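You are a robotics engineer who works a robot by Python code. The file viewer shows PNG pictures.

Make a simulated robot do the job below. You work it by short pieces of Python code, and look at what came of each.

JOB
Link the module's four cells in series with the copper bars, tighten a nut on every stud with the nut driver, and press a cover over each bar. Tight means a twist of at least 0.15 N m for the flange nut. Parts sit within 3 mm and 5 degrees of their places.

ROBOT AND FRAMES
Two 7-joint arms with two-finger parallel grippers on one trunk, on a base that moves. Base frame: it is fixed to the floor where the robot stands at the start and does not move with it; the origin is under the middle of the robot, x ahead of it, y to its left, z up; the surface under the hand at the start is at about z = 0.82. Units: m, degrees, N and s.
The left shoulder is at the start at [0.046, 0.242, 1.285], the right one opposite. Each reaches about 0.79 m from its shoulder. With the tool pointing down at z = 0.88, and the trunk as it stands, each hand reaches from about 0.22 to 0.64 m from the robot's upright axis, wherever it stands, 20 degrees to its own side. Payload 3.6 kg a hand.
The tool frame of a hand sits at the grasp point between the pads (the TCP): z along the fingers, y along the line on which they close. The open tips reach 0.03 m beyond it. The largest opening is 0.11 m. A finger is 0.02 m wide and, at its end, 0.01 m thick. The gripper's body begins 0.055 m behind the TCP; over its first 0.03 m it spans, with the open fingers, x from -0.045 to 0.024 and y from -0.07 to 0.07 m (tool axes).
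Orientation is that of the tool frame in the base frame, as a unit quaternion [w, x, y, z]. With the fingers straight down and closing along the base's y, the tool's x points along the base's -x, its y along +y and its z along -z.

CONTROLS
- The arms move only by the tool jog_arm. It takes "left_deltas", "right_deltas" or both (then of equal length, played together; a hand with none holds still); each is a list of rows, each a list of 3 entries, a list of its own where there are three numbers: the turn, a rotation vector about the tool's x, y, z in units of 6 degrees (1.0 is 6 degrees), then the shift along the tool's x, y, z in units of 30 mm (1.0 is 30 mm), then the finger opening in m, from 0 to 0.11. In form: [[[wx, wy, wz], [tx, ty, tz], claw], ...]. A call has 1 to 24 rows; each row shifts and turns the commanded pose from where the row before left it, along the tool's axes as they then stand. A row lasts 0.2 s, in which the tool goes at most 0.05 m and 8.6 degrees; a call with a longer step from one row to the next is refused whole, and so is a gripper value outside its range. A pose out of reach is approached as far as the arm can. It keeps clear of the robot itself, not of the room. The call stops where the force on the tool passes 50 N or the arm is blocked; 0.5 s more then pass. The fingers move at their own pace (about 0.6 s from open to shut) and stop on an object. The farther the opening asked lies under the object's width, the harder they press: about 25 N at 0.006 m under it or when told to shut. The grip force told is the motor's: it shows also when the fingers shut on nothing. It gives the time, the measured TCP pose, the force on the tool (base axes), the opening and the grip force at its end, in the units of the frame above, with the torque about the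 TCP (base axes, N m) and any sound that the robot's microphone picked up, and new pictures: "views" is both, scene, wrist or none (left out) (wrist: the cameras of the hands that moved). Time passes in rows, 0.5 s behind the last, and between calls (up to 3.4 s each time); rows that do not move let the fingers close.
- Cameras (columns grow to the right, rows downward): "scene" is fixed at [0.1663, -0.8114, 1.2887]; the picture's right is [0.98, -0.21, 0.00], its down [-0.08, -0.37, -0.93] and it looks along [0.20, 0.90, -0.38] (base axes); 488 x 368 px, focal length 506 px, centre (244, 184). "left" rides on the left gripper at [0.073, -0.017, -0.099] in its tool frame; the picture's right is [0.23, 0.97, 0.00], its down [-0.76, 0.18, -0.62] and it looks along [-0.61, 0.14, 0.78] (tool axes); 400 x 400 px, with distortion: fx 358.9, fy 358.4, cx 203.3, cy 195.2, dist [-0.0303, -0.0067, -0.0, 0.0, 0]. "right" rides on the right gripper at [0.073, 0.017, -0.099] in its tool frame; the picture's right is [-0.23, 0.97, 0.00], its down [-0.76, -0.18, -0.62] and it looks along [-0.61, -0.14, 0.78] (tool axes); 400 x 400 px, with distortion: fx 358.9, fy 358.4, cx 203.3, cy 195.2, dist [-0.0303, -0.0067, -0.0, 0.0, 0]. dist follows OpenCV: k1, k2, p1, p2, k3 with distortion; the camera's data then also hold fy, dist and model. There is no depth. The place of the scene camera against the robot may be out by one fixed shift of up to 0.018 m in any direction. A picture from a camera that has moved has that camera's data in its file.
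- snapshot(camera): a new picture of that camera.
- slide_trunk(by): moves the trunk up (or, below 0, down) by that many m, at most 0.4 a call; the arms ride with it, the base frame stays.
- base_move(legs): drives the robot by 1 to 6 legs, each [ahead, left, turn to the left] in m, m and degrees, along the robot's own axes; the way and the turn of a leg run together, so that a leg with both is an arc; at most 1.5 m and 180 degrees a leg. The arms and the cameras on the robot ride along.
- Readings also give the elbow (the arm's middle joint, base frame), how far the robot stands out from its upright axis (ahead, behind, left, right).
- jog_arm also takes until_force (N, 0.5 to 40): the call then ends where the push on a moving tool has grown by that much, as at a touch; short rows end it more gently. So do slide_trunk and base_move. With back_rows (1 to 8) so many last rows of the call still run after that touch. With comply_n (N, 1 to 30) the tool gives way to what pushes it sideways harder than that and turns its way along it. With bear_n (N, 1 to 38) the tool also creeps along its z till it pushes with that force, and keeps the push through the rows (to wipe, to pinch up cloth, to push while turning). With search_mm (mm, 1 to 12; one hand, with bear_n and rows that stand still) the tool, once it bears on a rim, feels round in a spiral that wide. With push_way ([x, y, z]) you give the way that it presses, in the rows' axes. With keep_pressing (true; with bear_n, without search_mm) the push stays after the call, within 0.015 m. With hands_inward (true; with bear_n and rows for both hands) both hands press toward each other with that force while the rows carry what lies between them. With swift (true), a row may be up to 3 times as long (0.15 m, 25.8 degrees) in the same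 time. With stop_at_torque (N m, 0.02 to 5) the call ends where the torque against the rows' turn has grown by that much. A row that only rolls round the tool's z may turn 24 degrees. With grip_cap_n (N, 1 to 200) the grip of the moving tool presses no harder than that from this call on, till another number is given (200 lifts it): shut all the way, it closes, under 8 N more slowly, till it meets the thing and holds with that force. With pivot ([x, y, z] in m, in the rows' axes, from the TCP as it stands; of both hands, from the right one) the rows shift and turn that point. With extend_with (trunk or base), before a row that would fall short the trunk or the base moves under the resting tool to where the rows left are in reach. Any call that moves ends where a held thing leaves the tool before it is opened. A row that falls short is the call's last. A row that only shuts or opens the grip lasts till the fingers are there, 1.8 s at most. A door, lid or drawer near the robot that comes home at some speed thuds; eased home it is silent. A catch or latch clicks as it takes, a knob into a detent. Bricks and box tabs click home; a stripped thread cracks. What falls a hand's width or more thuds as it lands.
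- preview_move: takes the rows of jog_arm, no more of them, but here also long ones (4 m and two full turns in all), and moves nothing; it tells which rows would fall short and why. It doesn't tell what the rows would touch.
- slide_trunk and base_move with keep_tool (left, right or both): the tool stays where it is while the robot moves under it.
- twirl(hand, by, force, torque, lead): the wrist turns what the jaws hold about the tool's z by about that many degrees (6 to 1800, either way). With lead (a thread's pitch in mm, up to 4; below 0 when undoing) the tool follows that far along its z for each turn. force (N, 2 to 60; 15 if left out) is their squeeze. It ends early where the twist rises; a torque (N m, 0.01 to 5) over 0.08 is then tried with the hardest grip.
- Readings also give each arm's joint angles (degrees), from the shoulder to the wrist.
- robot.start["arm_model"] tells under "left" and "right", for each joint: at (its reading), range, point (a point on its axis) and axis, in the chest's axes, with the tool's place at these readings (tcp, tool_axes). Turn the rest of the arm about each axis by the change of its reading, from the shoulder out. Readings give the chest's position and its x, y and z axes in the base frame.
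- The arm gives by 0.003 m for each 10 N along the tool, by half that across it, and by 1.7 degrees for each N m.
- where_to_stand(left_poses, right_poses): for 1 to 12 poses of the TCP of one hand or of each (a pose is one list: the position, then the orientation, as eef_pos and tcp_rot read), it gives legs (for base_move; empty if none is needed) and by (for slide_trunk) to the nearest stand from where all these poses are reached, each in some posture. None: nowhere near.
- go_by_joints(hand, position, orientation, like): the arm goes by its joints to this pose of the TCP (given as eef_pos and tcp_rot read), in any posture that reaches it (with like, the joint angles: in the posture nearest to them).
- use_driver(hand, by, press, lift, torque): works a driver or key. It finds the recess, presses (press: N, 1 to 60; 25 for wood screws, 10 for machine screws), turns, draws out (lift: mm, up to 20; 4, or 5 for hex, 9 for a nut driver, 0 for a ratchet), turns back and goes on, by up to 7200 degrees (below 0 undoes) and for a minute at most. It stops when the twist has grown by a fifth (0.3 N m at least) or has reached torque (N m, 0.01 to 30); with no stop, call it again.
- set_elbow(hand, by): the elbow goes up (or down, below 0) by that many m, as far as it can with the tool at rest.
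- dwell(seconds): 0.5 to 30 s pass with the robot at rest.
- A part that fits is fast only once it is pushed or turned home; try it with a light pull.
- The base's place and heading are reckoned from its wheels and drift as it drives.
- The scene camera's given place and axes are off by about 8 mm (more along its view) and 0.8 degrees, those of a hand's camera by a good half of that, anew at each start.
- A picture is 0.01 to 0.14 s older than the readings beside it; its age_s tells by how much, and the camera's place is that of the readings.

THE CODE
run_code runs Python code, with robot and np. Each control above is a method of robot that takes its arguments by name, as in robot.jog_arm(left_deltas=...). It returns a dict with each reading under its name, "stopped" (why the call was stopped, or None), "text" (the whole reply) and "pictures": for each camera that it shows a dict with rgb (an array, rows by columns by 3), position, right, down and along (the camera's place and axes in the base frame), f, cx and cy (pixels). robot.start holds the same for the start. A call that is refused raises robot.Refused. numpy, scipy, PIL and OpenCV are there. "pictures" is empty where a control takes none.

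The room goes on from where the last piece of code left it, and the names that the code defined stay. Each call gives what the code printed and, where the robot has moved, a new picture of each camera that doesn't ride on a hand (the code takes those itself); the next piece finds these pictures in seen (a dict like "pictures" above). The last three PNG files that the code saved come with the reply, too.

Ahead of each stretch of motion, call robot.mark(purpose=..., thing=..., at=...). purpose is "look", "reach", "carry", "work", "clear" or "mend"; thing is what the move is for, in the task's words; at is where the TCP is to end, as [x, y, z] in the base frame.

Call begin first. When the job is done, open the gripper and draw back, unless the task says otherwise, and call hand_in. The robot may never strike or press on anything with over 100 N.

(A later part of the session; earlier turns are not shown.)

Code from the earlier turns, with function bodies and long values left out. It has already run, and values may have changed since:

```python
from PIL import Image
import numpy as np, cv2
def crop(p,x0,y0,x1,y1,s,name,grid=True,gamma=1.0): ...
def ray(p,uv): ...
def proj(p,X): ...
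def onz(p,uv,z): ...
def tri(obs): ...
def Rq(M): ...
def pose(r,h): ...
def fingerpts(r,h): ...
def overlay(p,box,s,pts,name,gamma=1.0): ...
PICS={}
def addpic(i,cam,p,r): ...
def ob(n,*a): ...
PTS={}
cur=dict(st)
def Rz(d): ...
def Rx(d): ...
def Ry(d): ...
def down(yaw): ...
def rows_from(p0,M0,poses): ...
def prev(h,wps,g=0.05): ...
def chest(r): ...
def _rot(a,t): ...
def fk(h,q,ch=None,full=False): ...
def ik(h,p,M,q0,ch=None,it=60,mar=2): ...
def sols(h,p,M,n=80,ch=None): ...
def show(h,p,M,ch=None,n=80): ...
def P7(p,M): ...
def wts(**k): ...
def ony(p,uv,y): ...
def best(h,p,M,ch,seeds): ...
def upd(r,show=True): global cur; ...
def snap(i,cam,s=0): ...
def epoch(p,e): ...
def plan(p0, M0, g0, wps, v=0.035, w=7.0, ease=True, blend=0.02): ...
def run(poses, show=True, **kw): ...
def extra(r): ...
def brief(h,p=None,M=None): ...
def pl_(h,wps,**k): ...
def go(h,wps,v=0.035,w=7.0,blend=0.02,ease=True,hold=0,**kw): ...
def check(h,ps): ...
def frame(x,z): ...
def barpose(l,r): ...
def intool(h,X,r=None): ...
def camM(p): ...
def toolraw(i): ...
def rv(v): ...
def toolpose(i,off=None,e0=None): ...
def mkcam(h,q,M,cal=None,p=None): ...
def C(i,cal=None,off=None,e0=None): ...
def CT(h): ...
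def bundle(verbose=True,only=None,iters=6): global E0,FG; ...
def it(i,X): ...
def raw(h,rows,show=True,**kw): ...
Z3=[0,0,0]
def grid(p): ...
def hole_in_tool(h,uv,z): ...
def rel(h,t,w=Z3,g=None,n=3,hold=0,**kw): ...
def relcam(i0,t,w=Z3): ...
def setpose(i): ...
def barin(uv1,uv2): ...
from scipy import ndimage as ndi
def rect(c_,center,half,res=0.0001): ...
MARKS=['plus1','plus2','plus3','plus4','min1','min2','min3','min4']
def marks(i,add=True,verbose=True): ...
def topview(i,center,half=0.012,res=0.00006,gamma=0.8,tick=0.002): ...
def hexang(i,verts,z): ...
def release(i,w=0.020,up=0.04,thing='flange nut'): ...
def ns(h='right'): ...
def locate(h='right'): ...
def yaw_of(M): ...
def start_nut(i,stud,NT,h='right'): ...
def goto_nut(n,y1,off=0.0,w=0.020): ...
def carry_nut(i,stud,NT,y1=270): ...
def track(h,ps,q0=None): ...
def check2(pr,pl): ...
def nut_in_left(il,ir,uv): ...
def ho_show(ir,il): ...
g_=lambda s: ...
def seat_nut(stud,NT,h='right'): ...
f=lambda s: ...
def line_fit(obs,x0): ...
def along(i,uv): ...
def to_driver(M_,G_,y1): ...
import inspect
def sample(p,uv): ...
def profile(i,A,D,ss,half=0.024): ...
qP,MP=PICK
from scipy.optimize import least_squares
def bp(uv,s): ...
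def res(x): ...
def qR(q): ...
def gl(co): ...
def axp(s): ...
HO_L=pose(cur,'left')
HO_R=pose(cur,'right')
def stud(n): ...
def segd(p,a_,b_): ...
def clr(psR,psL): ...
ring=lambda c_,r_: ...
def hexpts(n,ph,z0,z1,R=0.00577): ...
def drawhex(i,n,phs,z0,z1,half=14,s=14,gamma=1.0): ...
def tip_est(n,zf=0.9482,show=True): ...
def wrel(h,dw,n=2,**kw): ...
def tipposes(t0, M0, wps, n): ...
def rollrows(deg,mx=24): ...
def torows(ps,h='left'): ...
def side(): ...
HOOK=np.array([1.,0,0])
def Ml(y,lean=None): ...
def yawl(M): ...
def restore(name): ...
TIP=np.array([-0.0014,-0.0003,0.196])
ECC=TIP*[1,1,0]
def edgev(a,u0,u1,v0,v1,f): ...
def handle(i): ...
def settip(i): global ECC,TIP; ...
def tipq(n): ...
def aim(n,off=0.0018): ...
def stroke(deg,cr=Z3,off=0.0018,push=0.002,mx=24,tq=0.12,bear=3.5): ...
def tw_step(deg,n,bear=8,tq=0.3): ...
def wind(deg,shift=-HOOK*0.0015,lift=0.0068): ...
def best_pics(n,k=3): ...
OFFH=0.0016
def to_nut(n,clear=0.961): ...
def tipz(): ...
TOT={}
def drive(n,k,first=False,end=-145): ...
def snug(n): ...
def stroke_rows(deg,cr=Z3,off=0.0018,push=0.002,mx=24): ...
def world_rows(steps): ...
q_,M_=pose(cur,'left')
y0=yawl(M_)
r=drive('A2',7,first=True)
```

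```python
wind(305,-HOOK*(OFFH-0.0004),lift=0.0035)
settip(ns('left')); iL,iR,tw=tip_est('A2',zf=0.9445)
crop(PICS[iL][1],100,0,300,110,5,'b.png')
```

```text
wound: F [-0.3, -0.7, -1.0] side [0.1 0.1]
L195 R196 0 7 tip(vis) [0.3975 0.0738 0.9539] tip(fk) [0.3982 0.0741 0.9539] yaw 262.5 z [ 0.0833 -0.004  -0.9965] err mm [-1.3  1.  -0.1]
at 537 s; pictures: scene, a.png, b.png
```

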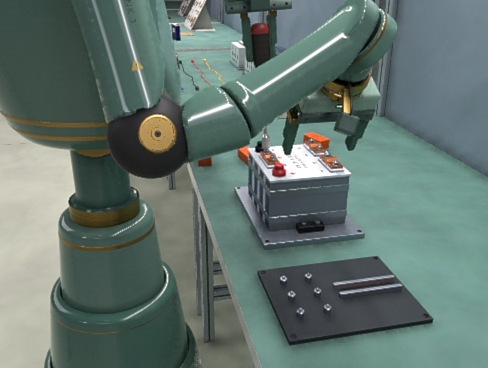

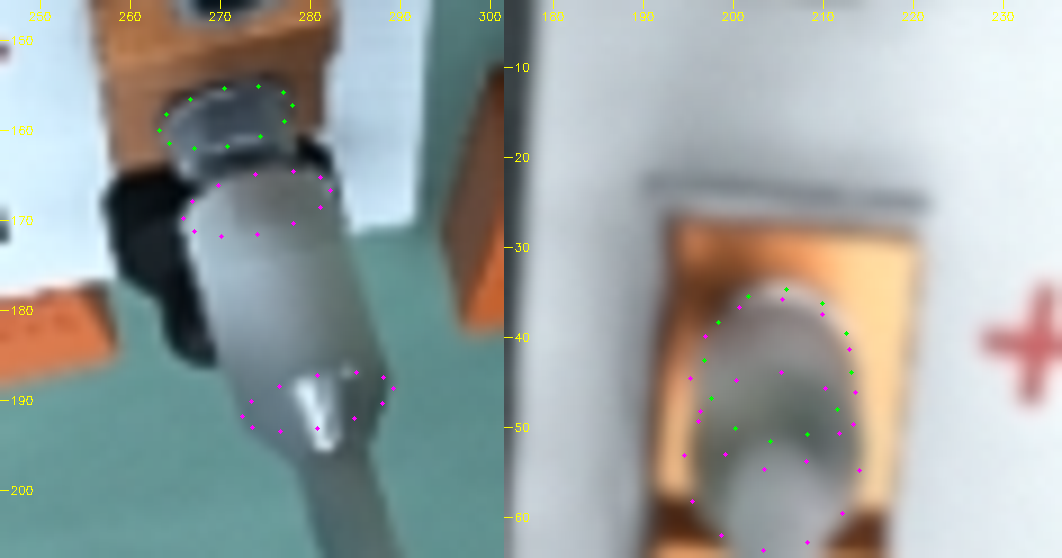

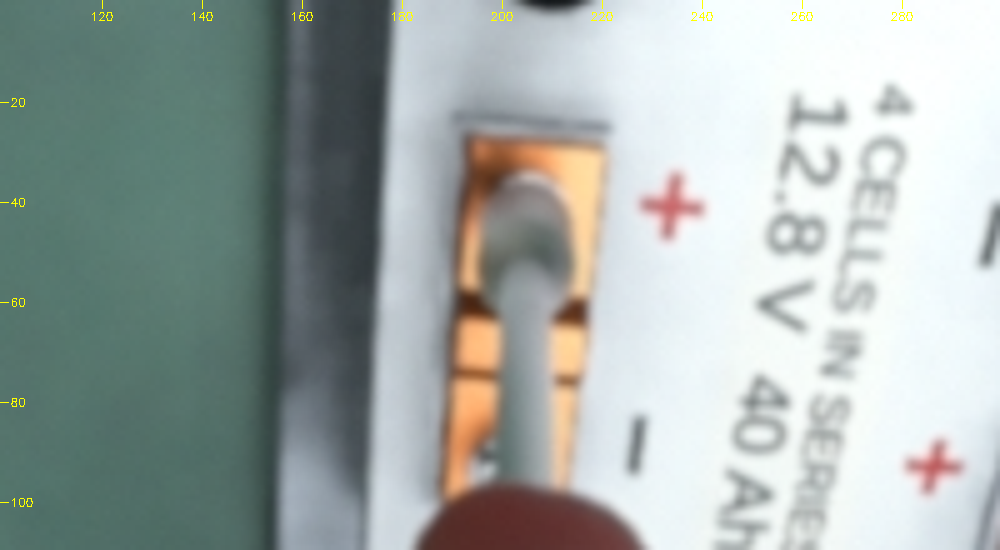

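```python
src=inspect.getsource(marks).replace('def marks(','def marksL(').replace('G<0.66*bg','G<0.5*(bg+G[30:-30,30:-30].min())').replace('(9.5<sy<13.5)','(8.5<sy<14.5)').replace('(9.5<sx<13.5)','(8.5<sx<14.5)').replace('(1.3<sx<3.6)','(1.3<sx<4.2)'); exec(src,globals())
print(marksL(iL,add=False,verbose=False), {n:np.round(proj(C(iL),PTS[n]),1) for n in MARKS})
for k in ('L184','L173'): print(marksL(k,add=False,verbose=False),marks(k,add=False,verbose=False))
```

```text
{'plus2': array([286.4388,  92.9283]), 'plus3': array([233.7107,  40.8614]), 'min1': array([276.2239, 132.7213]), 'min2': array([226.8047,  88.558 ]), 'min3': array([298.035 ,  46.6745])} {'plus1': array([220.2, 129.9]), 'plus2': array([285.7,  93.3]), 'plus3': array([233.3,  41.4]), 'plus4': array([311. ,  -6.8]), 'min1': array([275.5, 133. ]), 'min2': array([226.4,  89.1]), 'min3': array([297.4,  47.2]), 'min4': array([241.6, -14.5])}
{'plus1': array([366.0982, 100.9788]), 'plus2': array([313.2761,  47.0342]), 'plus3': array([271.1244, 120.7489]), 'min1': array([366.44  ,  34.8376]), 'min2': array([317.9   , 110.9042]), 'min3': array([261.7506,  59.0507])} {'plus1': array([366.0981, 100.9843]), 'plus2': array([313.2756,  47.0419]), 'min1': array([366.4484,  34.8432]), 'min2': array([317.9564, 110.8799]), 'min3': array([261.7721,  59.046 ])}
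{'plus3': array([287.4804,  91.7949]), 'min2': array([319.5409,  48.4992]), 'min3': array([232.2553,  57.1686]), 'min4': array([259.2157, 129.3146])} {'plus2': array([261.5151,   8.9298]), 'plus3': array([287.4841,  91.8026]), 'min2': array([319.5405,  48.5037]), 'min3': array([232.2677,  57.1404]), 'min4': array([259.2217, 129.304 ])}
at 537 s; pictures: none, as the robot has not moved
```

```python
def tipq(n):
    iL=ns('left'); settip(iL); m2=marksL(iL,verbose=False)
    if len(m2): bundle(False,iters=1)
    q_l,M_l=toolpose(iL); return q_l+M_l@TIP,len(m2)
TOT['A2']=1301
r=drive('A2',3,first=True)
if r['stopped']: print(snug('A2'))
iL,iR,tw=tip_est('A2',zf=0.9436)
```

```text
aim 5 marks; need mm [ 0.  -0.5] tip z 0.9538 j7 158.1 TIPx -4.6
  stroke t 541.0 tip [0.4004 0.0726 0.9466] side [-0.1  0.2] Fz -1.1 Mz -0.01 turned 251 stopped in row 18 (left hand): the torque grew by the amount asked; the commanded pose is now the measured one
stopped: stopped in row 18 (left hand): the torque grew by the amount asked; the commanded pose is now the measured one | ["left joints allow a turn about the tool's z of: [80.0, -300.0]", 'stops so far: 1, the hardest at 89 N', 'stopped in row 18 (left hand): the torque grew by the amount asked; the commanded pose is now the measured one']
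   total 1552 tip z - expected mm 0.4
  t 542.1 turned 7.2 M_tool [-0.043  0.011  0.083] tip [0.401  0.0735 0.946 ] w 0.0296 Fz 1.6 stopped in row 4 (left hand): the torque grew by the amount asked; the commanded pose is now the measured one []
True
L198 R199 1 7 tip(vis) [0.3998 0.0728 0.9455] tip(fk) [0.401  0.0735 0.946 ] yaw 345.0 z [ 0.0729  0.0025 -0.9973] err mm [ 0.9 -0.  -8.5]
at 542 s; pictures: scene, a.png
```

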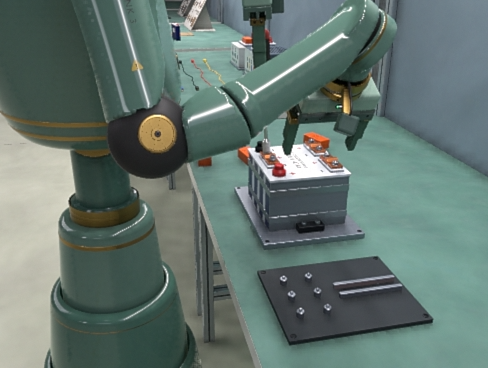

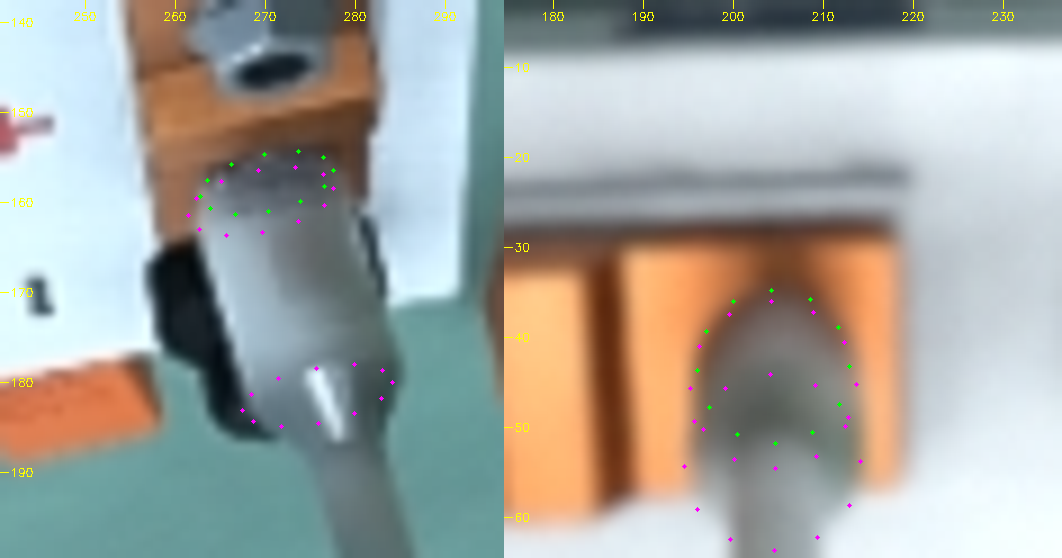

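```python
to_nut('A1'); r=drive('A1',7,first=True)
if r['stopped'] and TOT['A1']>1300: print(snug('A1'))
iL,iR,tw=tip_est('A1',zf=0.9436)
```

```text
left t=545.6 pos [0.3838 0.0346 1.1509] F [-0.5, 0.4, -1.4] Mo [0.04, 0.0, -0.02] w 0.0296 gf 24.4 q [93.4, 4.9, -102.4, 113.5, -125.9, 94.8, 139.2] err mm [-0.2  0.8 -1.2] deg [-0.3   0.28  0.45]
stopped: None | ["left joints allow a turn about the tool's z of: [320.0, -60.0]", 'stops so far: 1, the hardest at 89 N']
  aim 3 marks; need mm [0.3 0.1] tip z 0.9553 j7 139.2 TIPx -3.8
  stroke t 549.9 tip [0.4003 0.0322 0.9494] side [-0.1 -0.1] Fz 1.2 Mz -0.02 turned 271 None
   total 271 tip z - expected mm -0.4
  wound: F [-0.1, -0.3, -0.9] side [-0.2 -0.1]
  aim 4 marks; need mm [ 0.  -0.5] tip z 0.9556 j7 158.5 TIPx -4.0
  stroke t 557.7 tip [0.4006 0.0302 0.9484] side [-0.2  0.1] Fz 0.8 Mz 0.06 turned 292 None
   total 563 tip z - expected mm -0.6
  wound: F [0.0, 0.9, -1.1] side [-0.2  0.1]
  aim 3 marks; need mm [-0.2 -0.5] tip z 0.9542 j7 159.7 TIPx -3.8
  stroke t 565.8 tip [0.3997 0.0311 0.9478] side [-0.3  0.4] Fz 2.3 Mz 0.01 turned 292 None
   total 854 tip z - expected mm -0.3
  wound: F [-0.1, 0.2, -2.0] side [-0.  -0.1]
  aim 4 marks; need mm [ 0.5 -1.1] tip z 0.953 j7 160.2 TIPx -3.7
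  stroke t 574.0 tip [0.3991 0.0317 0.9474] side [0.4 0.3] Fz 2.2 Mz 0.0 turned 292 None
   total 1146 tip z - expected mm 0.0
  wound: F [-0.5, -0.2, -1.2] side [-0.1 -0.1]
  aim 4 marks; need mm [-0.1 -0.4] tip z 0.9533 j7 159.7 TIPx -3.7
  stroke t 581.9 tip [0.3993 0.0312 0.946 ] side [0.3 0.6] Fz 1.3 Mz 0.04 turned 292 None
   total 1438 tip z - expected mm -0.5
  wound: F [-0.7, -1.0, -0.9] side [0.1 0.1]
  aim 4 marks; need mm [-0.8  0.9] tip z 0.9518 j7 160.5 TIPx -4.1
  stroke t 588.9 tip [0.398  0.0324 0.9478] side [-0.3  0. ] Fz -1.4 Mz 0.0 turned 144 stopped in row 13 (left hand): the torque grew by the amount asked; the commanded pose is now the measured one
stopped: stopped in row 13 (left hand): the torque grew by the amount asked; the commanded pose is now the measured one | ["left joints allow a turn about the tool's z of: [190.0, -190.0]", 'stops so far: 1, the hardest at 89 N', 'stopped in row 13 (left hand): the torque grew by the amount asked; the commanded pose is now the measured one']
   total 1582 tip z - expected mm 1.7
  t 590.0 turned 7.0 M_tool [-0.045  0.031 -0.033] tip [0.3988 0.0318 0.9461] w 0.0296 Fz -2.1 stopped in row 4 (left hand): the torque grew by the amount asked; the commanded pose is now the measured one []
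True
L207 R208 0 6 tip(vis) [0.399  0.032  0.9457] tip(fk) [0.3988 0.0318 0.9461] yaw 98.5 z [ 0.0724 -0.0017 -0.9974] err mm [ 0.   1.1 -8.3]
at 590 s; pictures: scene, a.png
```

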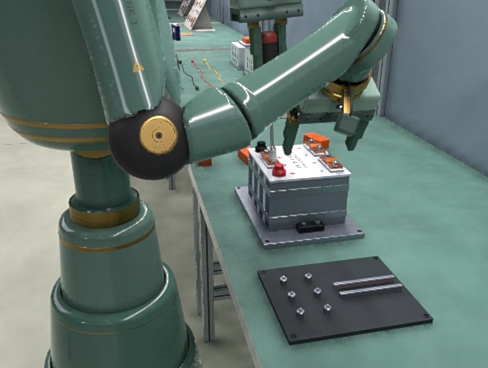

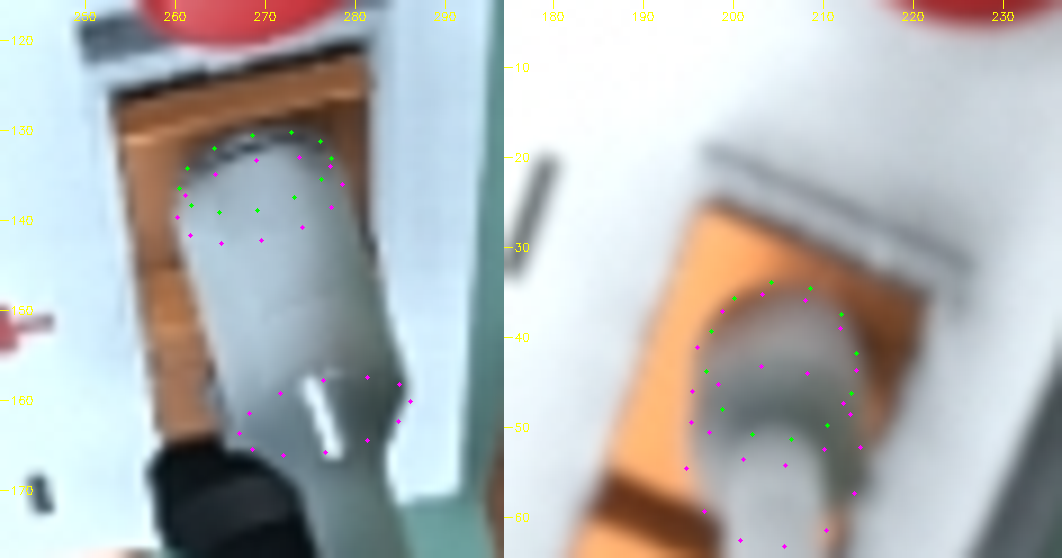

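```python
settip(ns('left')); print(TIP)
ql_,Ml_=pose(cur,'left'); qr_,Mr_=pose(cur,'right')
qh,Mh=HO_R; qhl,Mhl=HO_L
Mu=Ml_@Rz(-3); u1=ql_-Ml_[:,2]*0.012
psL=[(ql_-Ml_[:,2]*0.005,Mu,0.0),(u1,Mu,0.0)]
# then swing about a path on which the tip keeps rising
mid=Rx(-12)@down(135)
psL+=plan(u1,Mu,0.0,[(np.array([0.44,0.055,1.195]),mid,0.0),(qhl,Mhl,0.0)],v=0.025,w=8,blend=0.02)
back=qh-Mh[:,2]*0.05
psR=plan(qr_,Mr_,0.094,[(back+[-0.02,-0.10,-0.02],Mh,0.07),(back,Mh,0.05)],v=0.02,w=6,blend=0.02)
print(len(psR),len(psL),track('right',psR),track('left',psL)); check2(psR,psL)
print([(float(a_),b_) for a_,b_ in clr(psR,psL)])
print(max(np.linalg.norm(r_[0])*6 for r_ in rows_from(ql_,Ml_,psL)))
```

```text
[-0.0034 -0.0003  0.196 ]
16 18 (array([  44.,   25.,  -29.,  114.,  124., -129.,   19.]), 'maxstep', 4, 'margin', 25, 'err', 0) (array([ 79.,  38., -92., 110., -86.,  40.,  66.]), 'maxstep', 5, 'margin', 21, 'err', 0)
every row is in reach
[(0.115, 0.951), (0.116, 0.958), (0.118, 0.962), (0.122, 0.971), (0.126, 0.98), (0.13, 0.99), (0.135, 0.999), (0.137, 1.005), (0.139, 1.01), (0.135, 1.016), (0.121, 1.023), (0.102, 1.032), (0.085, 1.041), (0.069, 1.051), (0.056, 1.061), (0.051, 1.072), (0.051, 1.083), (0.051, 1.087)]
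7.5312089394880815
at 590 s; pictures: scene
```

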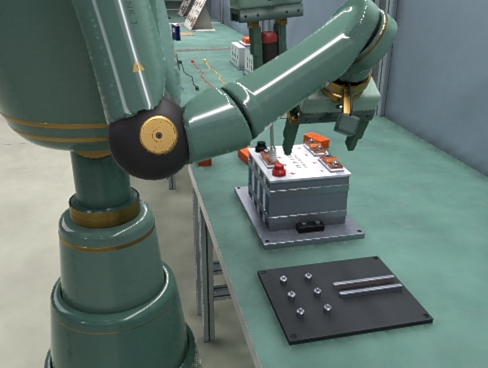

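```python
robot.mark(purpose='carry',thing='nut driver',at=qhl.tolist())
r=run({'right':psR,'left':psL})
iL=ns('left'); iR=ns('right'); settip(iL); print(iL,iR)
def axl(z):
    q_,M_=pose(cur,'left'); return q_+M_@np.array([TIP[0]*(z-0.01)/0.186,0,z])
W=[axl(z) for z in (-0.036,0.022,0.053,0.072,0.12,0.196)]
overlay(C(iR),(0,0,400,400),2,W,'a.png')
q_,M_=pose(cur,'right'); print([np.round(M_.T@(axl(z)-q_)*1000,1) for z in (0.022,0.053,0.072)])
```

```text
right t=594.9 pos [ 0.4904 -0.0225  1.2315] F [-0.2, 0.5, 0.1] Mo [0.0, -0.01, -0.05] w 0.0505 gf 0.0 q [43.7, 25.7, -29.4, 114.2, 122.7, -128.5, 17.3] err mm [0.5 0.6 1. ] deg [0.08 0.23 0.07]
left t=594.9 pos [0.4891 0.0639 1.1985] F [0.0, -0.5, -1.6] Mo [0.12, 0.0, -0.01] w 0.0296 gf 23.5 q [77.6, 38.3, -90.8, 109.5, -86.7, 39.8, 65.6] err mm [-0.6  1.  -1.1] deg [-0.28  0.23  0.03]
stopped: None | ["left joints allow a turn about the tool's z of: [230.0, -210.0]", "right joints allow a turn about the tool's z of: [170.0, -210.0]", 'stops so far: 1, the hardest at 89 N']
L210 R211
[array([-30. ,   0.6,  76.4]), array([ 1. ,  1.1, 76.3]), array([20. ,  1.5, 76.2])]
at 595 s; pictures: scene, a.png
```

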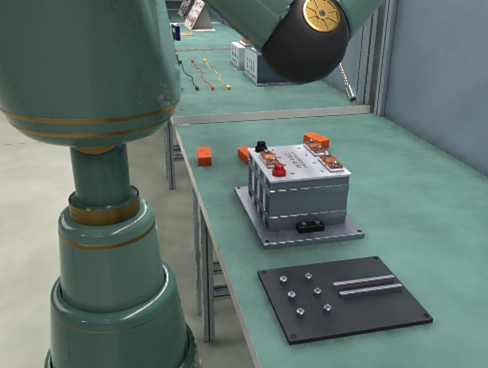

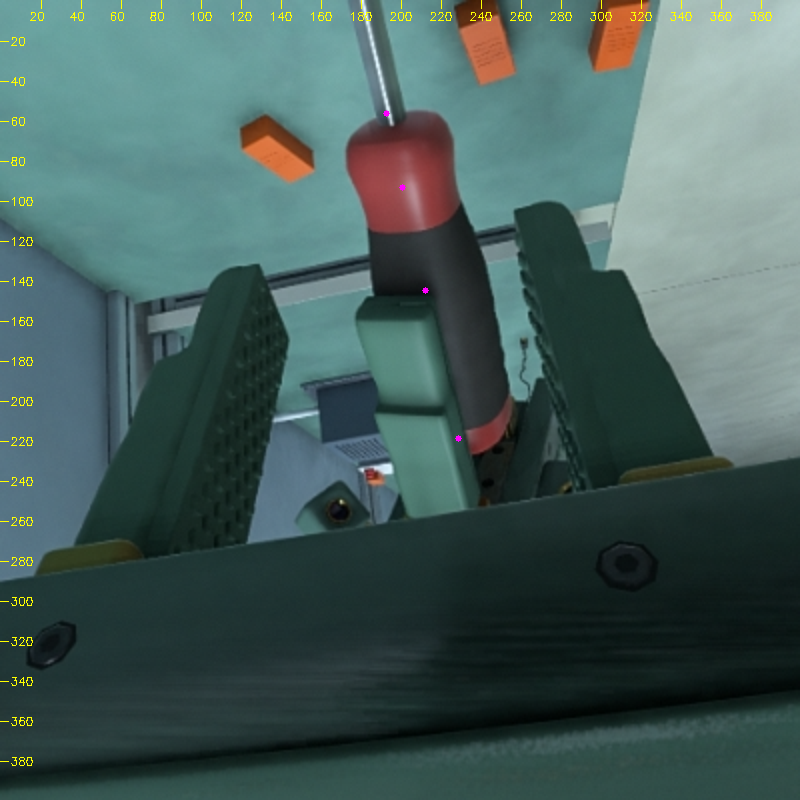

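```python
tgt=q_+M_@np.array([0.0005,0.0018,0.0518])
robot.mark(purpose='reach',thing='nut driver',at=tgt.tolist())
r=go('right',[(tgt,M_@Rz(1.0),0.042)],v=0.016)
iR=ns('right'); overlay(C(iR),(0,0,400,400),2,[axl(z) for z in (-0.036,0.022,0.053,0.072,0.12,0.196)],'a.png')
q_,M_=pose(cur,'right'); print([np.round(M_.T@(axl(z)-q_)*1000,1) for z in (0.022,0.053,0.072)])
```

```text
right t=597.0 pos [0.4864 0.0068 1.1874] F [-0.5, 0.7, -0.1] Mo [-0.02, 0.0, 0.03] w 0.0422 gf 0.1 q [37.2, 19.4, -30.0, 112.8, 112.3, -127.4, 13.9] err mm [-1.7  0.1 -1.3] deg [-0.02 -0.2   0.17]
stopped: None | ["right joints allow a turn about the tool's z of: [170.0, -200.0]", 'stops so far: 1, the hardest at 89 N']
[array([-31.4,  -2.6,  23.5]), array([-0.4, -2.4, 23.3]), array([18.6, -2.3, 23.3])]
at 597 s; pictures: scene, a.png
```

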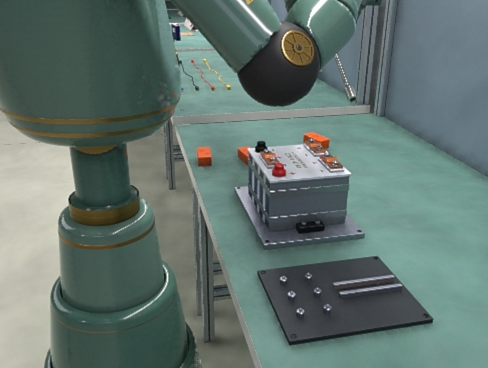

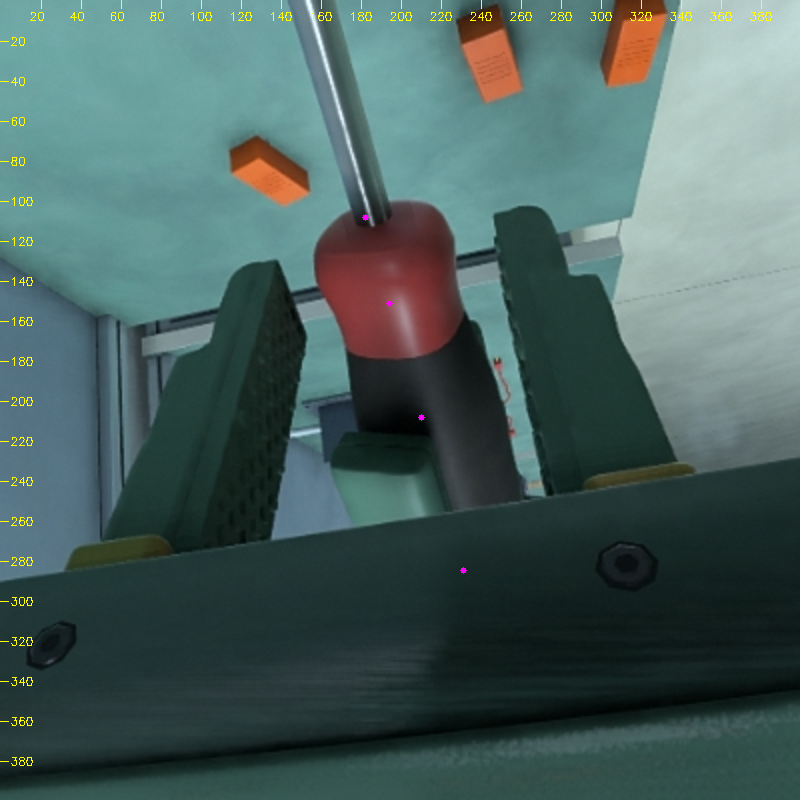

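```python
r=raw('right',[(Z3,Z3,0.0)],grip_cap_n=7)
r=raw('right',[(Z3,Z3,0.0)],grip_cap_n=200); brief('left')
iR=ns('right'); print(iR)
Image.fromarray(np.hstack([crop(PICS[k][1],120,40,280,260,3,'a.png') for k in ('R107',iR)])).save('a.png')
crop(PICS['R104'][1],100,0,345,115,5,'b.png'); crop(PICS['R211'][1],100,0,345,115,5,'c.png')
```

```text
right t=598.4 pos [0.4867 0.0065 1.1878] F [-0.3, -1.2, 1.1] Mo [0.0, -0.01, 0.06] w 0.0279 gf 7.2 q [37.3, 19.5, -30.1, 112.9, 112.3, -127.2, 14.1]
stopped: None | ["right joints allow a turn about the tool's z of: [170.0, -200.0]", 'stops so far: 1, the hardest at 89 N']
right t=599.1 pos [0.488  0.006  1.1878] F [-2.1, 0.2, -0.3] Mo [-0.02, -0.03, 0.03] w 0.0272 gf 24.1 q [37.5, 19.6, -30.2, 112.8, 112.4, -127.2, 14.1]
stopped: None | ["right joints allow a turn about the tool's z of: [170.0, -200.0]", 'stops so far: 1, the hardest at 89 N']
left t=599.1 pos [0.4895 0.0636 1.1983] F [1.9, -0.7, 0.2] Mo [0.08, 0.02, 0.09] w 0.0296 gf 23.9 q [77.6, 38.3, -90.8, 109.5, -86.8, 39.7, 65.9]
R213
at 599 s; pictures: scene, a.png, b.png, c.png
```

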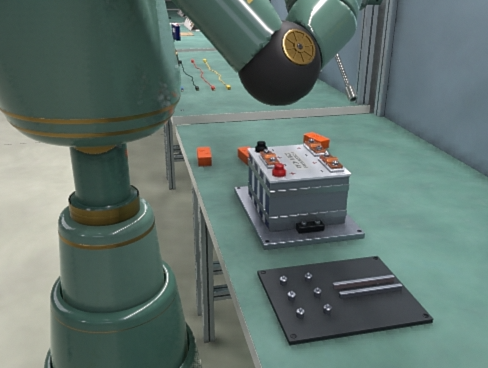

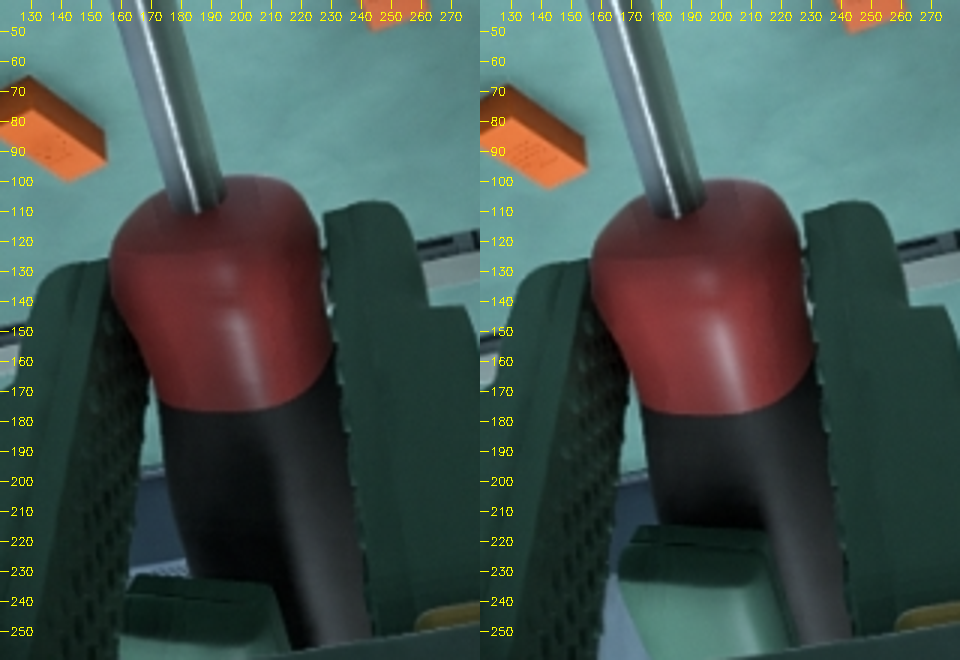

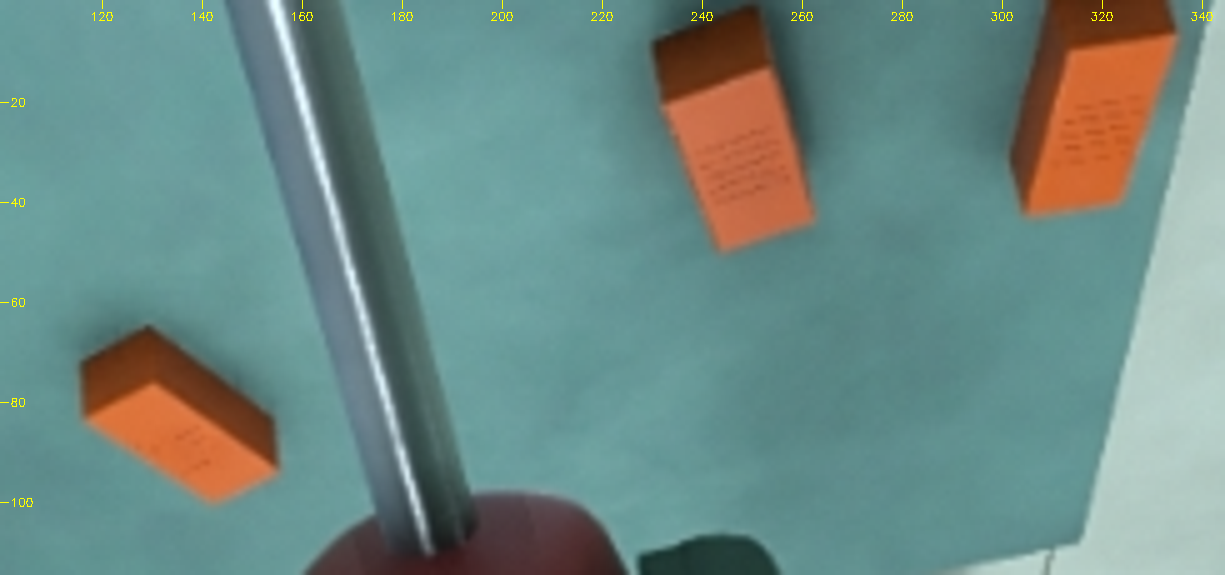

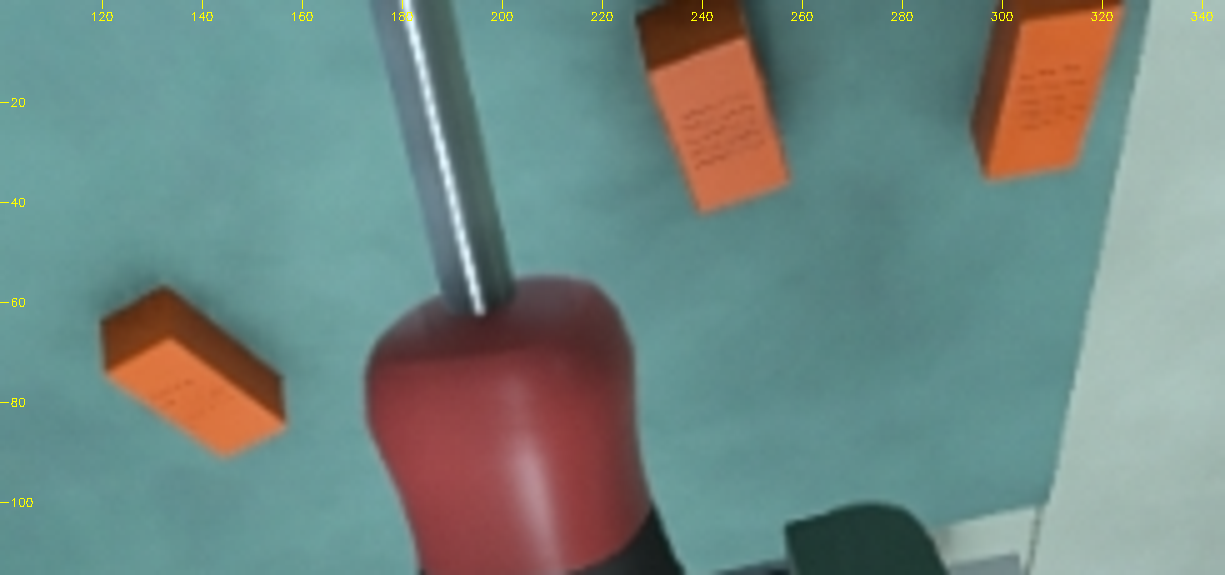

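```python
px=lambda X,Y,x0=100,y0=0,s=5:(x0+X/s-0.5,y0+Y/s-0.5)
# corner key: (side across, side along, top)
COB={'R104':{3:[((-1,-1,1),px(153,382)),((-1,1,1),px(280,468)),((1,1,1),px(215,504)),((1,-1,1),px(85,416)),((-1,-1,0),px(150,325)),((1,-1,0),px(80,364)),((-1,1,0),px(275,417))],
 2:[((1,-1,1),px(664,107)),((-1,-1,1),px(768,67)),((-1,1,1),px(816,219)),((1,1,1),px(721,254)),((1,-1,0),px(652,44)),((-1,-1,0),px(755,4))],
 1:[((1,-1,1),px(1069,51)),((-1,-1,1),px(1176,32)),((-1,1,1),px(1123,203)),((1,1,1),px(1027,216)),((1,1,0),px(1010,160))]},
 'R211':{3:[((-1,-1,1),px(170,338)),((-1,1,1),px(287,424)),((1,1,1),px(227,459)),((1,-1,1),px(105,372)),((-1,-1,0),px(165,286)),((1,-1,0),px(100,321)),((-1,1,0),px(282,378))],
 2:[((1,-1,1),px(650,73)),((-1,-1,1),px(746,36)),((-1,1,1),px(791,182)),((1,1,1),px(702,214)),((1,-1,0),px(636,18))],
 1:[((1,-1,1),px(1022,20)),((-1,-1,1),px(1124,5)),((-1,1,1),px(1076,167)),((1,1,1),px(986,181)),((1,1,0),px(971,129))]}}
BZ=0.8205
def ccorner(pz,dim,k): return np.array([pz[0],pz[1],BZ])+Rz(pz[2])@np.array([k[0]*dim[0]/2,k[1]*dim[1]/2,k[2]*dim[2]])
def cfit(x0):
    def f(x):
        return np.concatenate([proj(C(i),ccorner(x[3*n:3*n+3],x[:3],k))-np.array(uv) for i,dd in COB.items() for n,ll in dd.items() for k,uv in ll])
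    s=least_squares(f,x0,x_scale=[1e-3]*3+[1e-3,1e-3,1]*3,loss='soft_l1'); print(np.round(s.x,4),'rms',np.std(s.fun),np.abs(s.fun).max()); return s.x
CX=cfit([0.033,0.072,0.022,0.318,0.385,0,0.44,0.36,0,0.63,0.43,0])
print({k:np.round(v,4) for k,v in PTS.items() if not k.startswith(('plus','min'))})
```

```text
[ 0.0318  0.0722  0.0231  0.3204  0.3767 -4.8833  0.4305  0.3568  9.83    0.639   0.4337 19.771 ] rms 0.3475726862909333 0.8129830658426727
{'ts_nr': array([ 0.335 , -0.3057,  0.8264]), 'ts_fr': array([ 0.5302, -0.3055,  0.8263]), 'ts_fl': array([ 0.5293, -0.1511,  0.8263]), 'ps_fr': array([ 0.5395, -0.065 ,  0.8304]), 'lid_fr': array([ 0.5276, -0.033 ,  0.9326]), 'red': array([ 0.3985, -0.0116,  0.9514]), 'b2r': array([ 0.4773, -0.2495,  0.839 ]), 'b2l': array([ 0.4772, -0.2075,  0.8391]), 'b1l': array([ 0.4356, -0.1766,  0.832 ]), 'b3l': array([ 0.5173, -0.1784,  0.8317]), 'b3r': array([ 0.5165, -0.2196,  0.8399]), 'n1': array([ 0.3571, -0.2688,  0.8421]), 'n2': array([ 0.3657, -0.2385,  0.8322]), 'n3': array([ 0.3572, -0.1887,  0.842 ]), 'n4': array([ 0.4136, -0.2631,  0.8322]), 'n6': array([ 0.3933, -0.17  ,  0.8322]), 'clampA': array([ 0.4399, -0.0437,  0.847 ]), 'clampB': array([ 0.4661, -0.0437,  0.8461]), 'b1r': array([ 0.4323, -0.2181,  0.8404]), 'B1p': array([ 0.505 , -0.0109,  0.9387]), 'B2p': array([0.5049, 0.0311, 0.9387]), 'C1p': array([0.5048, 0.0731, 0.9387]), 'C2p': array([0.5048, 0.115 , 0.9387]), 'B1t': array([ 0.505 , -0.0109,  0.9505]), 'B2t': array([0.505 , 0.0311, 0.9505]), 'C1t': array([0.5048, 0.0731, 0.9505]), 'C2t': array([0.5048, 0.115 , 0.9505]), 'A1p': array([0.3989, 0.0309, 0.9387]), 'A2p': array([0.3988, 0.0729, 0.9387]), 'A1t': array([0.3989, 0.0309, 0.9505]), 'A2t': array([0.3988, 0.0729, 0.9505]), 'dhole': array([ 0.647 , -0.0238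,  0.8481]), 'p6': array([ 0.3972, -0.1887,  0.8396]), 'C1sq1': array([0.5153, 0.0637, 0.9388]), 'C1sq2': array([0.4945, 0.0637, 0.9386]), 'p4': array([ 0.3972, -0.2686,  0.8396]), 'p2': array([ 0.3572, -0.2288,  0.8396]), 'p5': array([ 0.3972, -0.2285,  0.8396]), 'n5old': array([ 0.3973, -0.2286,  0.842 ]), 'nf': array([ 0.3794, -0.2401,  0.8322]), 'p3': array([ 0.3554, -0.1896,  0.8438]), 'p1': array([ 0.3576, -0.2693,  0.841 ])}
at 599 s; pictures: none, as the robot has not moved
```

```python
CD=CX[:3]; COV={n:CX[3*n:3*n+3].copy() for n in (1,2,3)}
GD=0.012 # fingertips this far below the cover's top
def cgrasp(n): return np.array([COV[n][0],COV[n][1],BZ+CD[2]-GD+0.0307]),down(90+COV[n][2])
ql_,Ml_=pose(cur,'left'); qr_,Mr_=pose(cur,'right')
g2,Mg2=cgrasp(2)
psL=[(ql_,Ml_,0.05)]*2+plan(ql_,Ml_,0.05,[(ql_-Ml_[:,2]*0.085,Ml_,0.05),(g2+[0,0,0.12+0.06],Mg2,0.052)],v=0.035,w=8,blend=0.02)
above=qP+[0,0,0.12+0.03]
psR=[(qr_,Mr_,0.0)]*6+plan(qr_,Mr_,0.0,[(above,MP,0.0)],v=0.028,w=6)
print(len(psR),len(psL),track('right',psR),track('left',psL)); check2(psR,psL)
n_=max(len(psR),len(psL)); A_=psR+[psR[-1]]*(n_-len(psR)); B_=psL+[psL[-1]]*(n_-len(psL))
print([round(float((y[1].T@((x[0]+x[1]@np.array([-0.09,0,0.0245]))-y[0]))[2]),3) for x,y in zip(A_,B_)][:9])
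print([round(float((x[0]+x[1]@np.array([0.142,0,0.0245]))[2]),3) for x in A_])
```

```text
18 20 (array([ 56.,   3., -31.,  35.,  61., -93., -85.]), 'maxstep', 11, 'margin', 26, 'err', 0) (array([  87.,   60., -120.,  118., -130.,   73.,  -37.]), 'maxstep', 12, 'margin', 26, 'err', 0)
every row is in reach
[-0.037, -0.037, -0.019, 0.015, 0.043, 0.051, 0.061, 0.075, 0.087]
[1.086, 1.086, 1.086, 1.086, 1.086, 1.086, 1.08, 1.068, 1.057, 1.047, 1.037, 1.027, 1.017, 1.008, 0.998, 0.99, 0.981, 0.978, 0.978, 0.978]
at 599 s; pictures: scene
```

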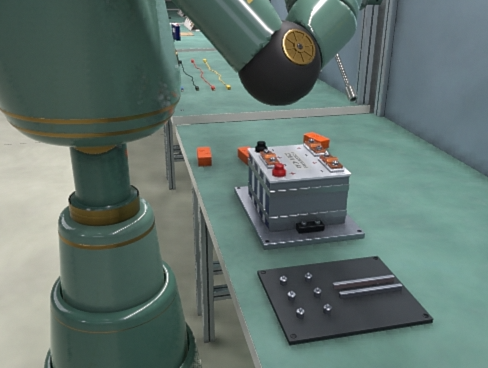

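```python
robot.mark(purpose='carry',thing='nut driver',at=qP.tolist())
r=run({'right':psR,'left':psL})
assert not r['stopped'] and cur['right_grip_width']>0.025
r=upd(robot.slide_trunk(by=-0.12),False); brief('right'); brief('left'); extra(r); print(cur['chest position'],cur['stands out'])
iR=ns('right'); iL=ns('left'); print(iR,iL)
q_,M_=pose(cur,'right'); overlay(C(iR),(0,0,400,400),2,[q_+M_@np.array([0.019+s,0,0.0245]) for s in (-0.05,0,0.03)],'a.png')
overlay(C(iL),(0,0,400,400),2,[ccorner(COV[2],CD,(a_,b_,c_)) for a_ in(-1,1) for b_ in(-1,1) for c_ in(0,1)],'b.png')
```

```text
right t=603.7 pos [ 0.6849 -0.0844  1.0103] F [0.1, -1.0, 0.8] Mo [-0.02, 0.03, 0.02] w 0.0272 gf 25.0 q [56.1, 3.6, -32.9, 36.2, 62.2, -93.9, -84.0] err mm [-0.8  1.5  2.2] deg [-0.1   0.06 -0.1 ]
left t=603.7 pos [0.4315 0.358  1.0426] F [0.7, 0.0, 0.0] Mo [-0.03, -0.01, -0.02] w 0.0516 gf 0.1 q [86.9, 59.9, -119.2, 117.9, -129.6, 73.6, -37.9] err mm [1.  1.2 0.3] deg [ 0.09 -0.07 -0.42]
stopped: None | ["left joints allow a turn about the tool's z of: [140.0, -240.0]", "right joints allow a turn about the tool's z of: [270.0, -90.0]", 'stops so far: 1, the hardest at 89 N']
right t=605.8 pos [ 0.6858 -0.0867  0.8892] F [0.2, 0.0, 0.8] Mo [0.01, 0.06, -0.03] w 0.0272 gf 24.7 q [52.1, 4.0, -25.2, 48.4, 58.3, -102.3, -79.6]
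left t=605.8 pos [0.4316 0.3578 0.924 ] F [-0.2, 0.4, -0.6] Mo [-0.01, 0.05, -0.04] w 0.0516 gf 0.1 q [71.3, 64.8, -98.0, 121.8, -139.0, 84.9, -43.5]
stopped: None | ['stops so far: 1, the hardest at 89 N']
[0.1166, 0.0704, 1.2854] [0.649, 0.322, 0.579, 0.319]
R214 L215
at 606 s; pictures: scene, a.png, b.png
```

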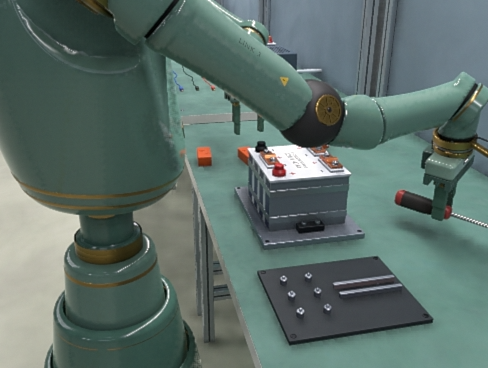

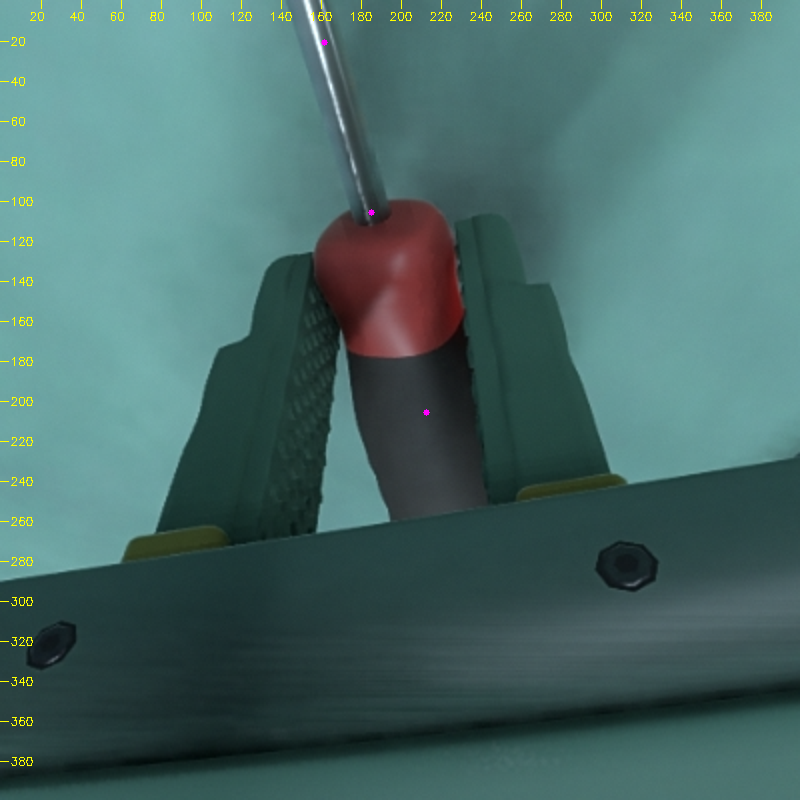

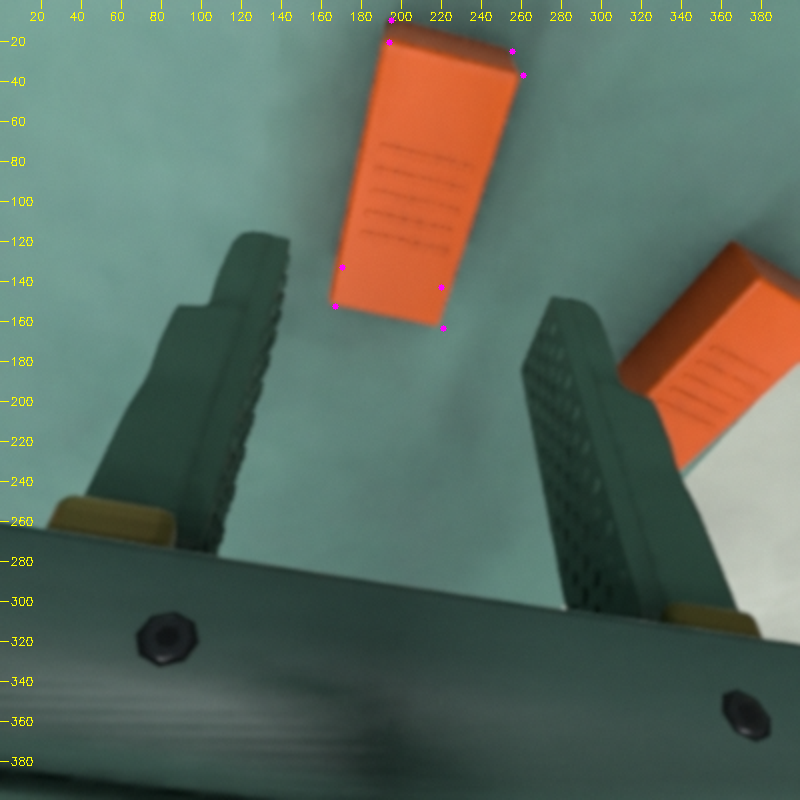

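```python
from scipy.spatial import ConvexHull
SGN=[(a_,b_,c_) for a_ in(-1,1) for b_ in(-1,1) for c_ in(0,1)]
def ocontour(i,seed):
    a=PICS[i][1]['rgb'].astype(np.float32); o=(a[...,0]-a[...,1])
    o4=cv2.resize(o,None,fx=4,fy=4,interpolation=cv2.INTER_CUBIC)
    k=np.ones((7,7),np.uint8); hi=cv2.resize(cv2.dilate(o,k),None,fx=4,fy=4); lo=cv2.resize(cv2.erode(o,k),None,fx=4,fy=4)
    m=((o4>(hi+lo)/2)&(hi>12)&(lo<3))|(lo>=3)
    lab,_=ndi.label(m); l=lab[int(seed[1]*4),int(seed[0]*4)]; m=ndi.binary_fill_holes(lab==l).astype(np.uint8)
    cs_,_=cv2.findContours(m,cv2.RETR_EXTERNAL,cv2.CHAIN_APPROX_NONE); P=(max(cs_,key=len)[::8,0,:]+0.5)/4-0.5
    return P[(P.min(1)>1.5)&(P.max(1)<398)]
def hulld(P,U):
    E=ConvexHull(U).equations; return (P@E[:,:2].T+E[:,2]).max(1)
def fitcover(i,pz,z0=BZ,name='a.png',free=False):
    c=C(i); P=ocontour(i,proj(c,ccorner(pz,CD,(0,0,1))+[0,0,z0-BZ]))
    def U(x): return np.array([proj(c,ccorner(x[:3],x[3:6] if free else CD,k)+[0,0,z0-BZ]) for k in SGN])
    x0=np.r_[pz,CD] if free else np.array(pz)
    s=least_squares(lambda x:hulld(P,U(x)),x0,x_scale=[1e-3,1e-3,1,1e-3,1e-3,1e-3][:len(x0)],loss='cauchy',f_scale=0.7)
    print(i,np.round(s.x,4),'med res',round(float(np.median(np.abs(s.fun))),2),'mean',round(float(np.median(s.fun)),2),len(P))
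    A=crop(PICS[i][1],0,0,400,400,2,name)
    for p_ in P: cv2.circle(A,tuple(int(v) for v in (p_+0.5)*2),1,(0,255,0),-1)
    for p_ in U(s.x): cv2.circle(A,tuple(int(v) for v in (p_+0.5)*2),3,(255,0,255),-1)
    Image.fromarray(A).save(name); return s.x
fitcover(iL,COV[2],free=True); COV[2]=fitcover(iL,COV[2])
```

```text
L215 [0.4327 0.3552 9.0233 0.0315 0.0692 0.0278] med res 0.09 mean 0.01 196
L215 [0.432  0.3566 8.887 ] med res 0.46 mean 0.42 196
at 606 s; pictures: a.png
```

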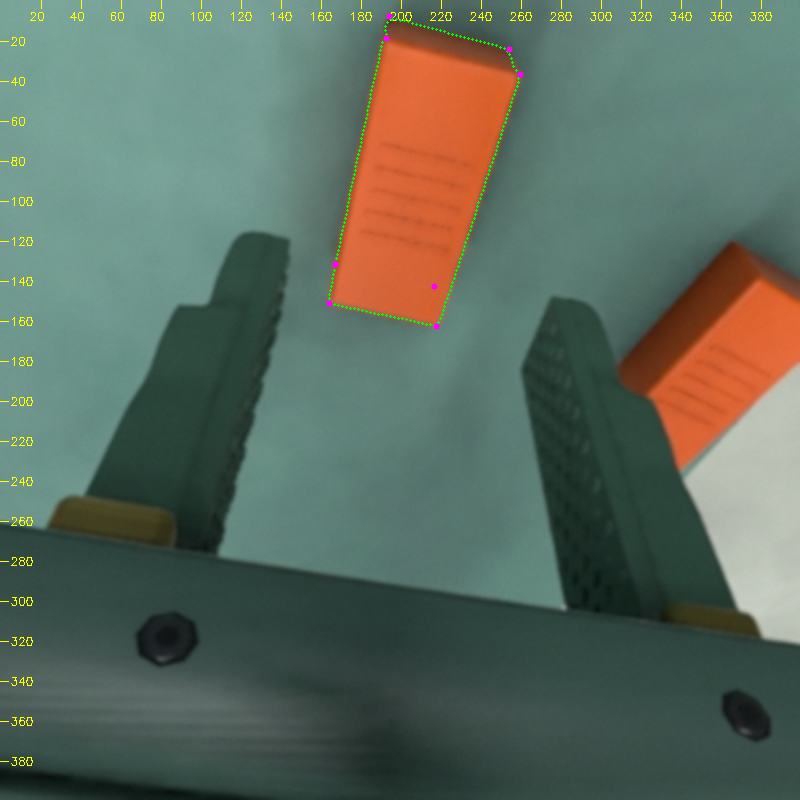

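```python
robot.mark(purpose='carry',thing='nut driver',at=qP.tolist())
r=go('right',[(qP+[0,0,0.003],MP,0.0)],v=0.012)
r=raw('right',[(Z3,Z3,0.0)]*4,bear_n=3); print(cur['right_mean force'],qP)
```

```text
right t=607.1 pos [ 0.6851 -0.0857  0.8606] F [0.2, 0.2, 0.2] Mo [0.05, 0.02, 0.01] w 0.0272 gf 24.5 q [52.8, 2.9, -26.8, 41.1, 55.6, -94.1, -84.6] err mm [-0.6  0.2 -0.5] deg [-0.1   0.06 -0.1 ]
stopped: None | ["right joints allow a turn about the tool's z of: [280.0, -90.0]", 'stops so far: 1, the hardest at 89 N']
right t=608.3 pos [ 0.6864 -0.0861  0.8569] F [1.6, -1.7, 0.3] Mo [-0.05, -0.04, 0.0] w 0.0272 gf 24.6 q [53.2, 2.6, -27.2, 39.5, 55.0, -92.5, -85.5]
stopped: None | ["right joints allow a turn about the tool's z of: [280.0, -90.0]", 'stops so far: 1, the hardest at 89 N']
[0.0, -0.03, 0.31] [ 0.6857 -0.0859  0.8581]
at 608 s; pictures: scene
```

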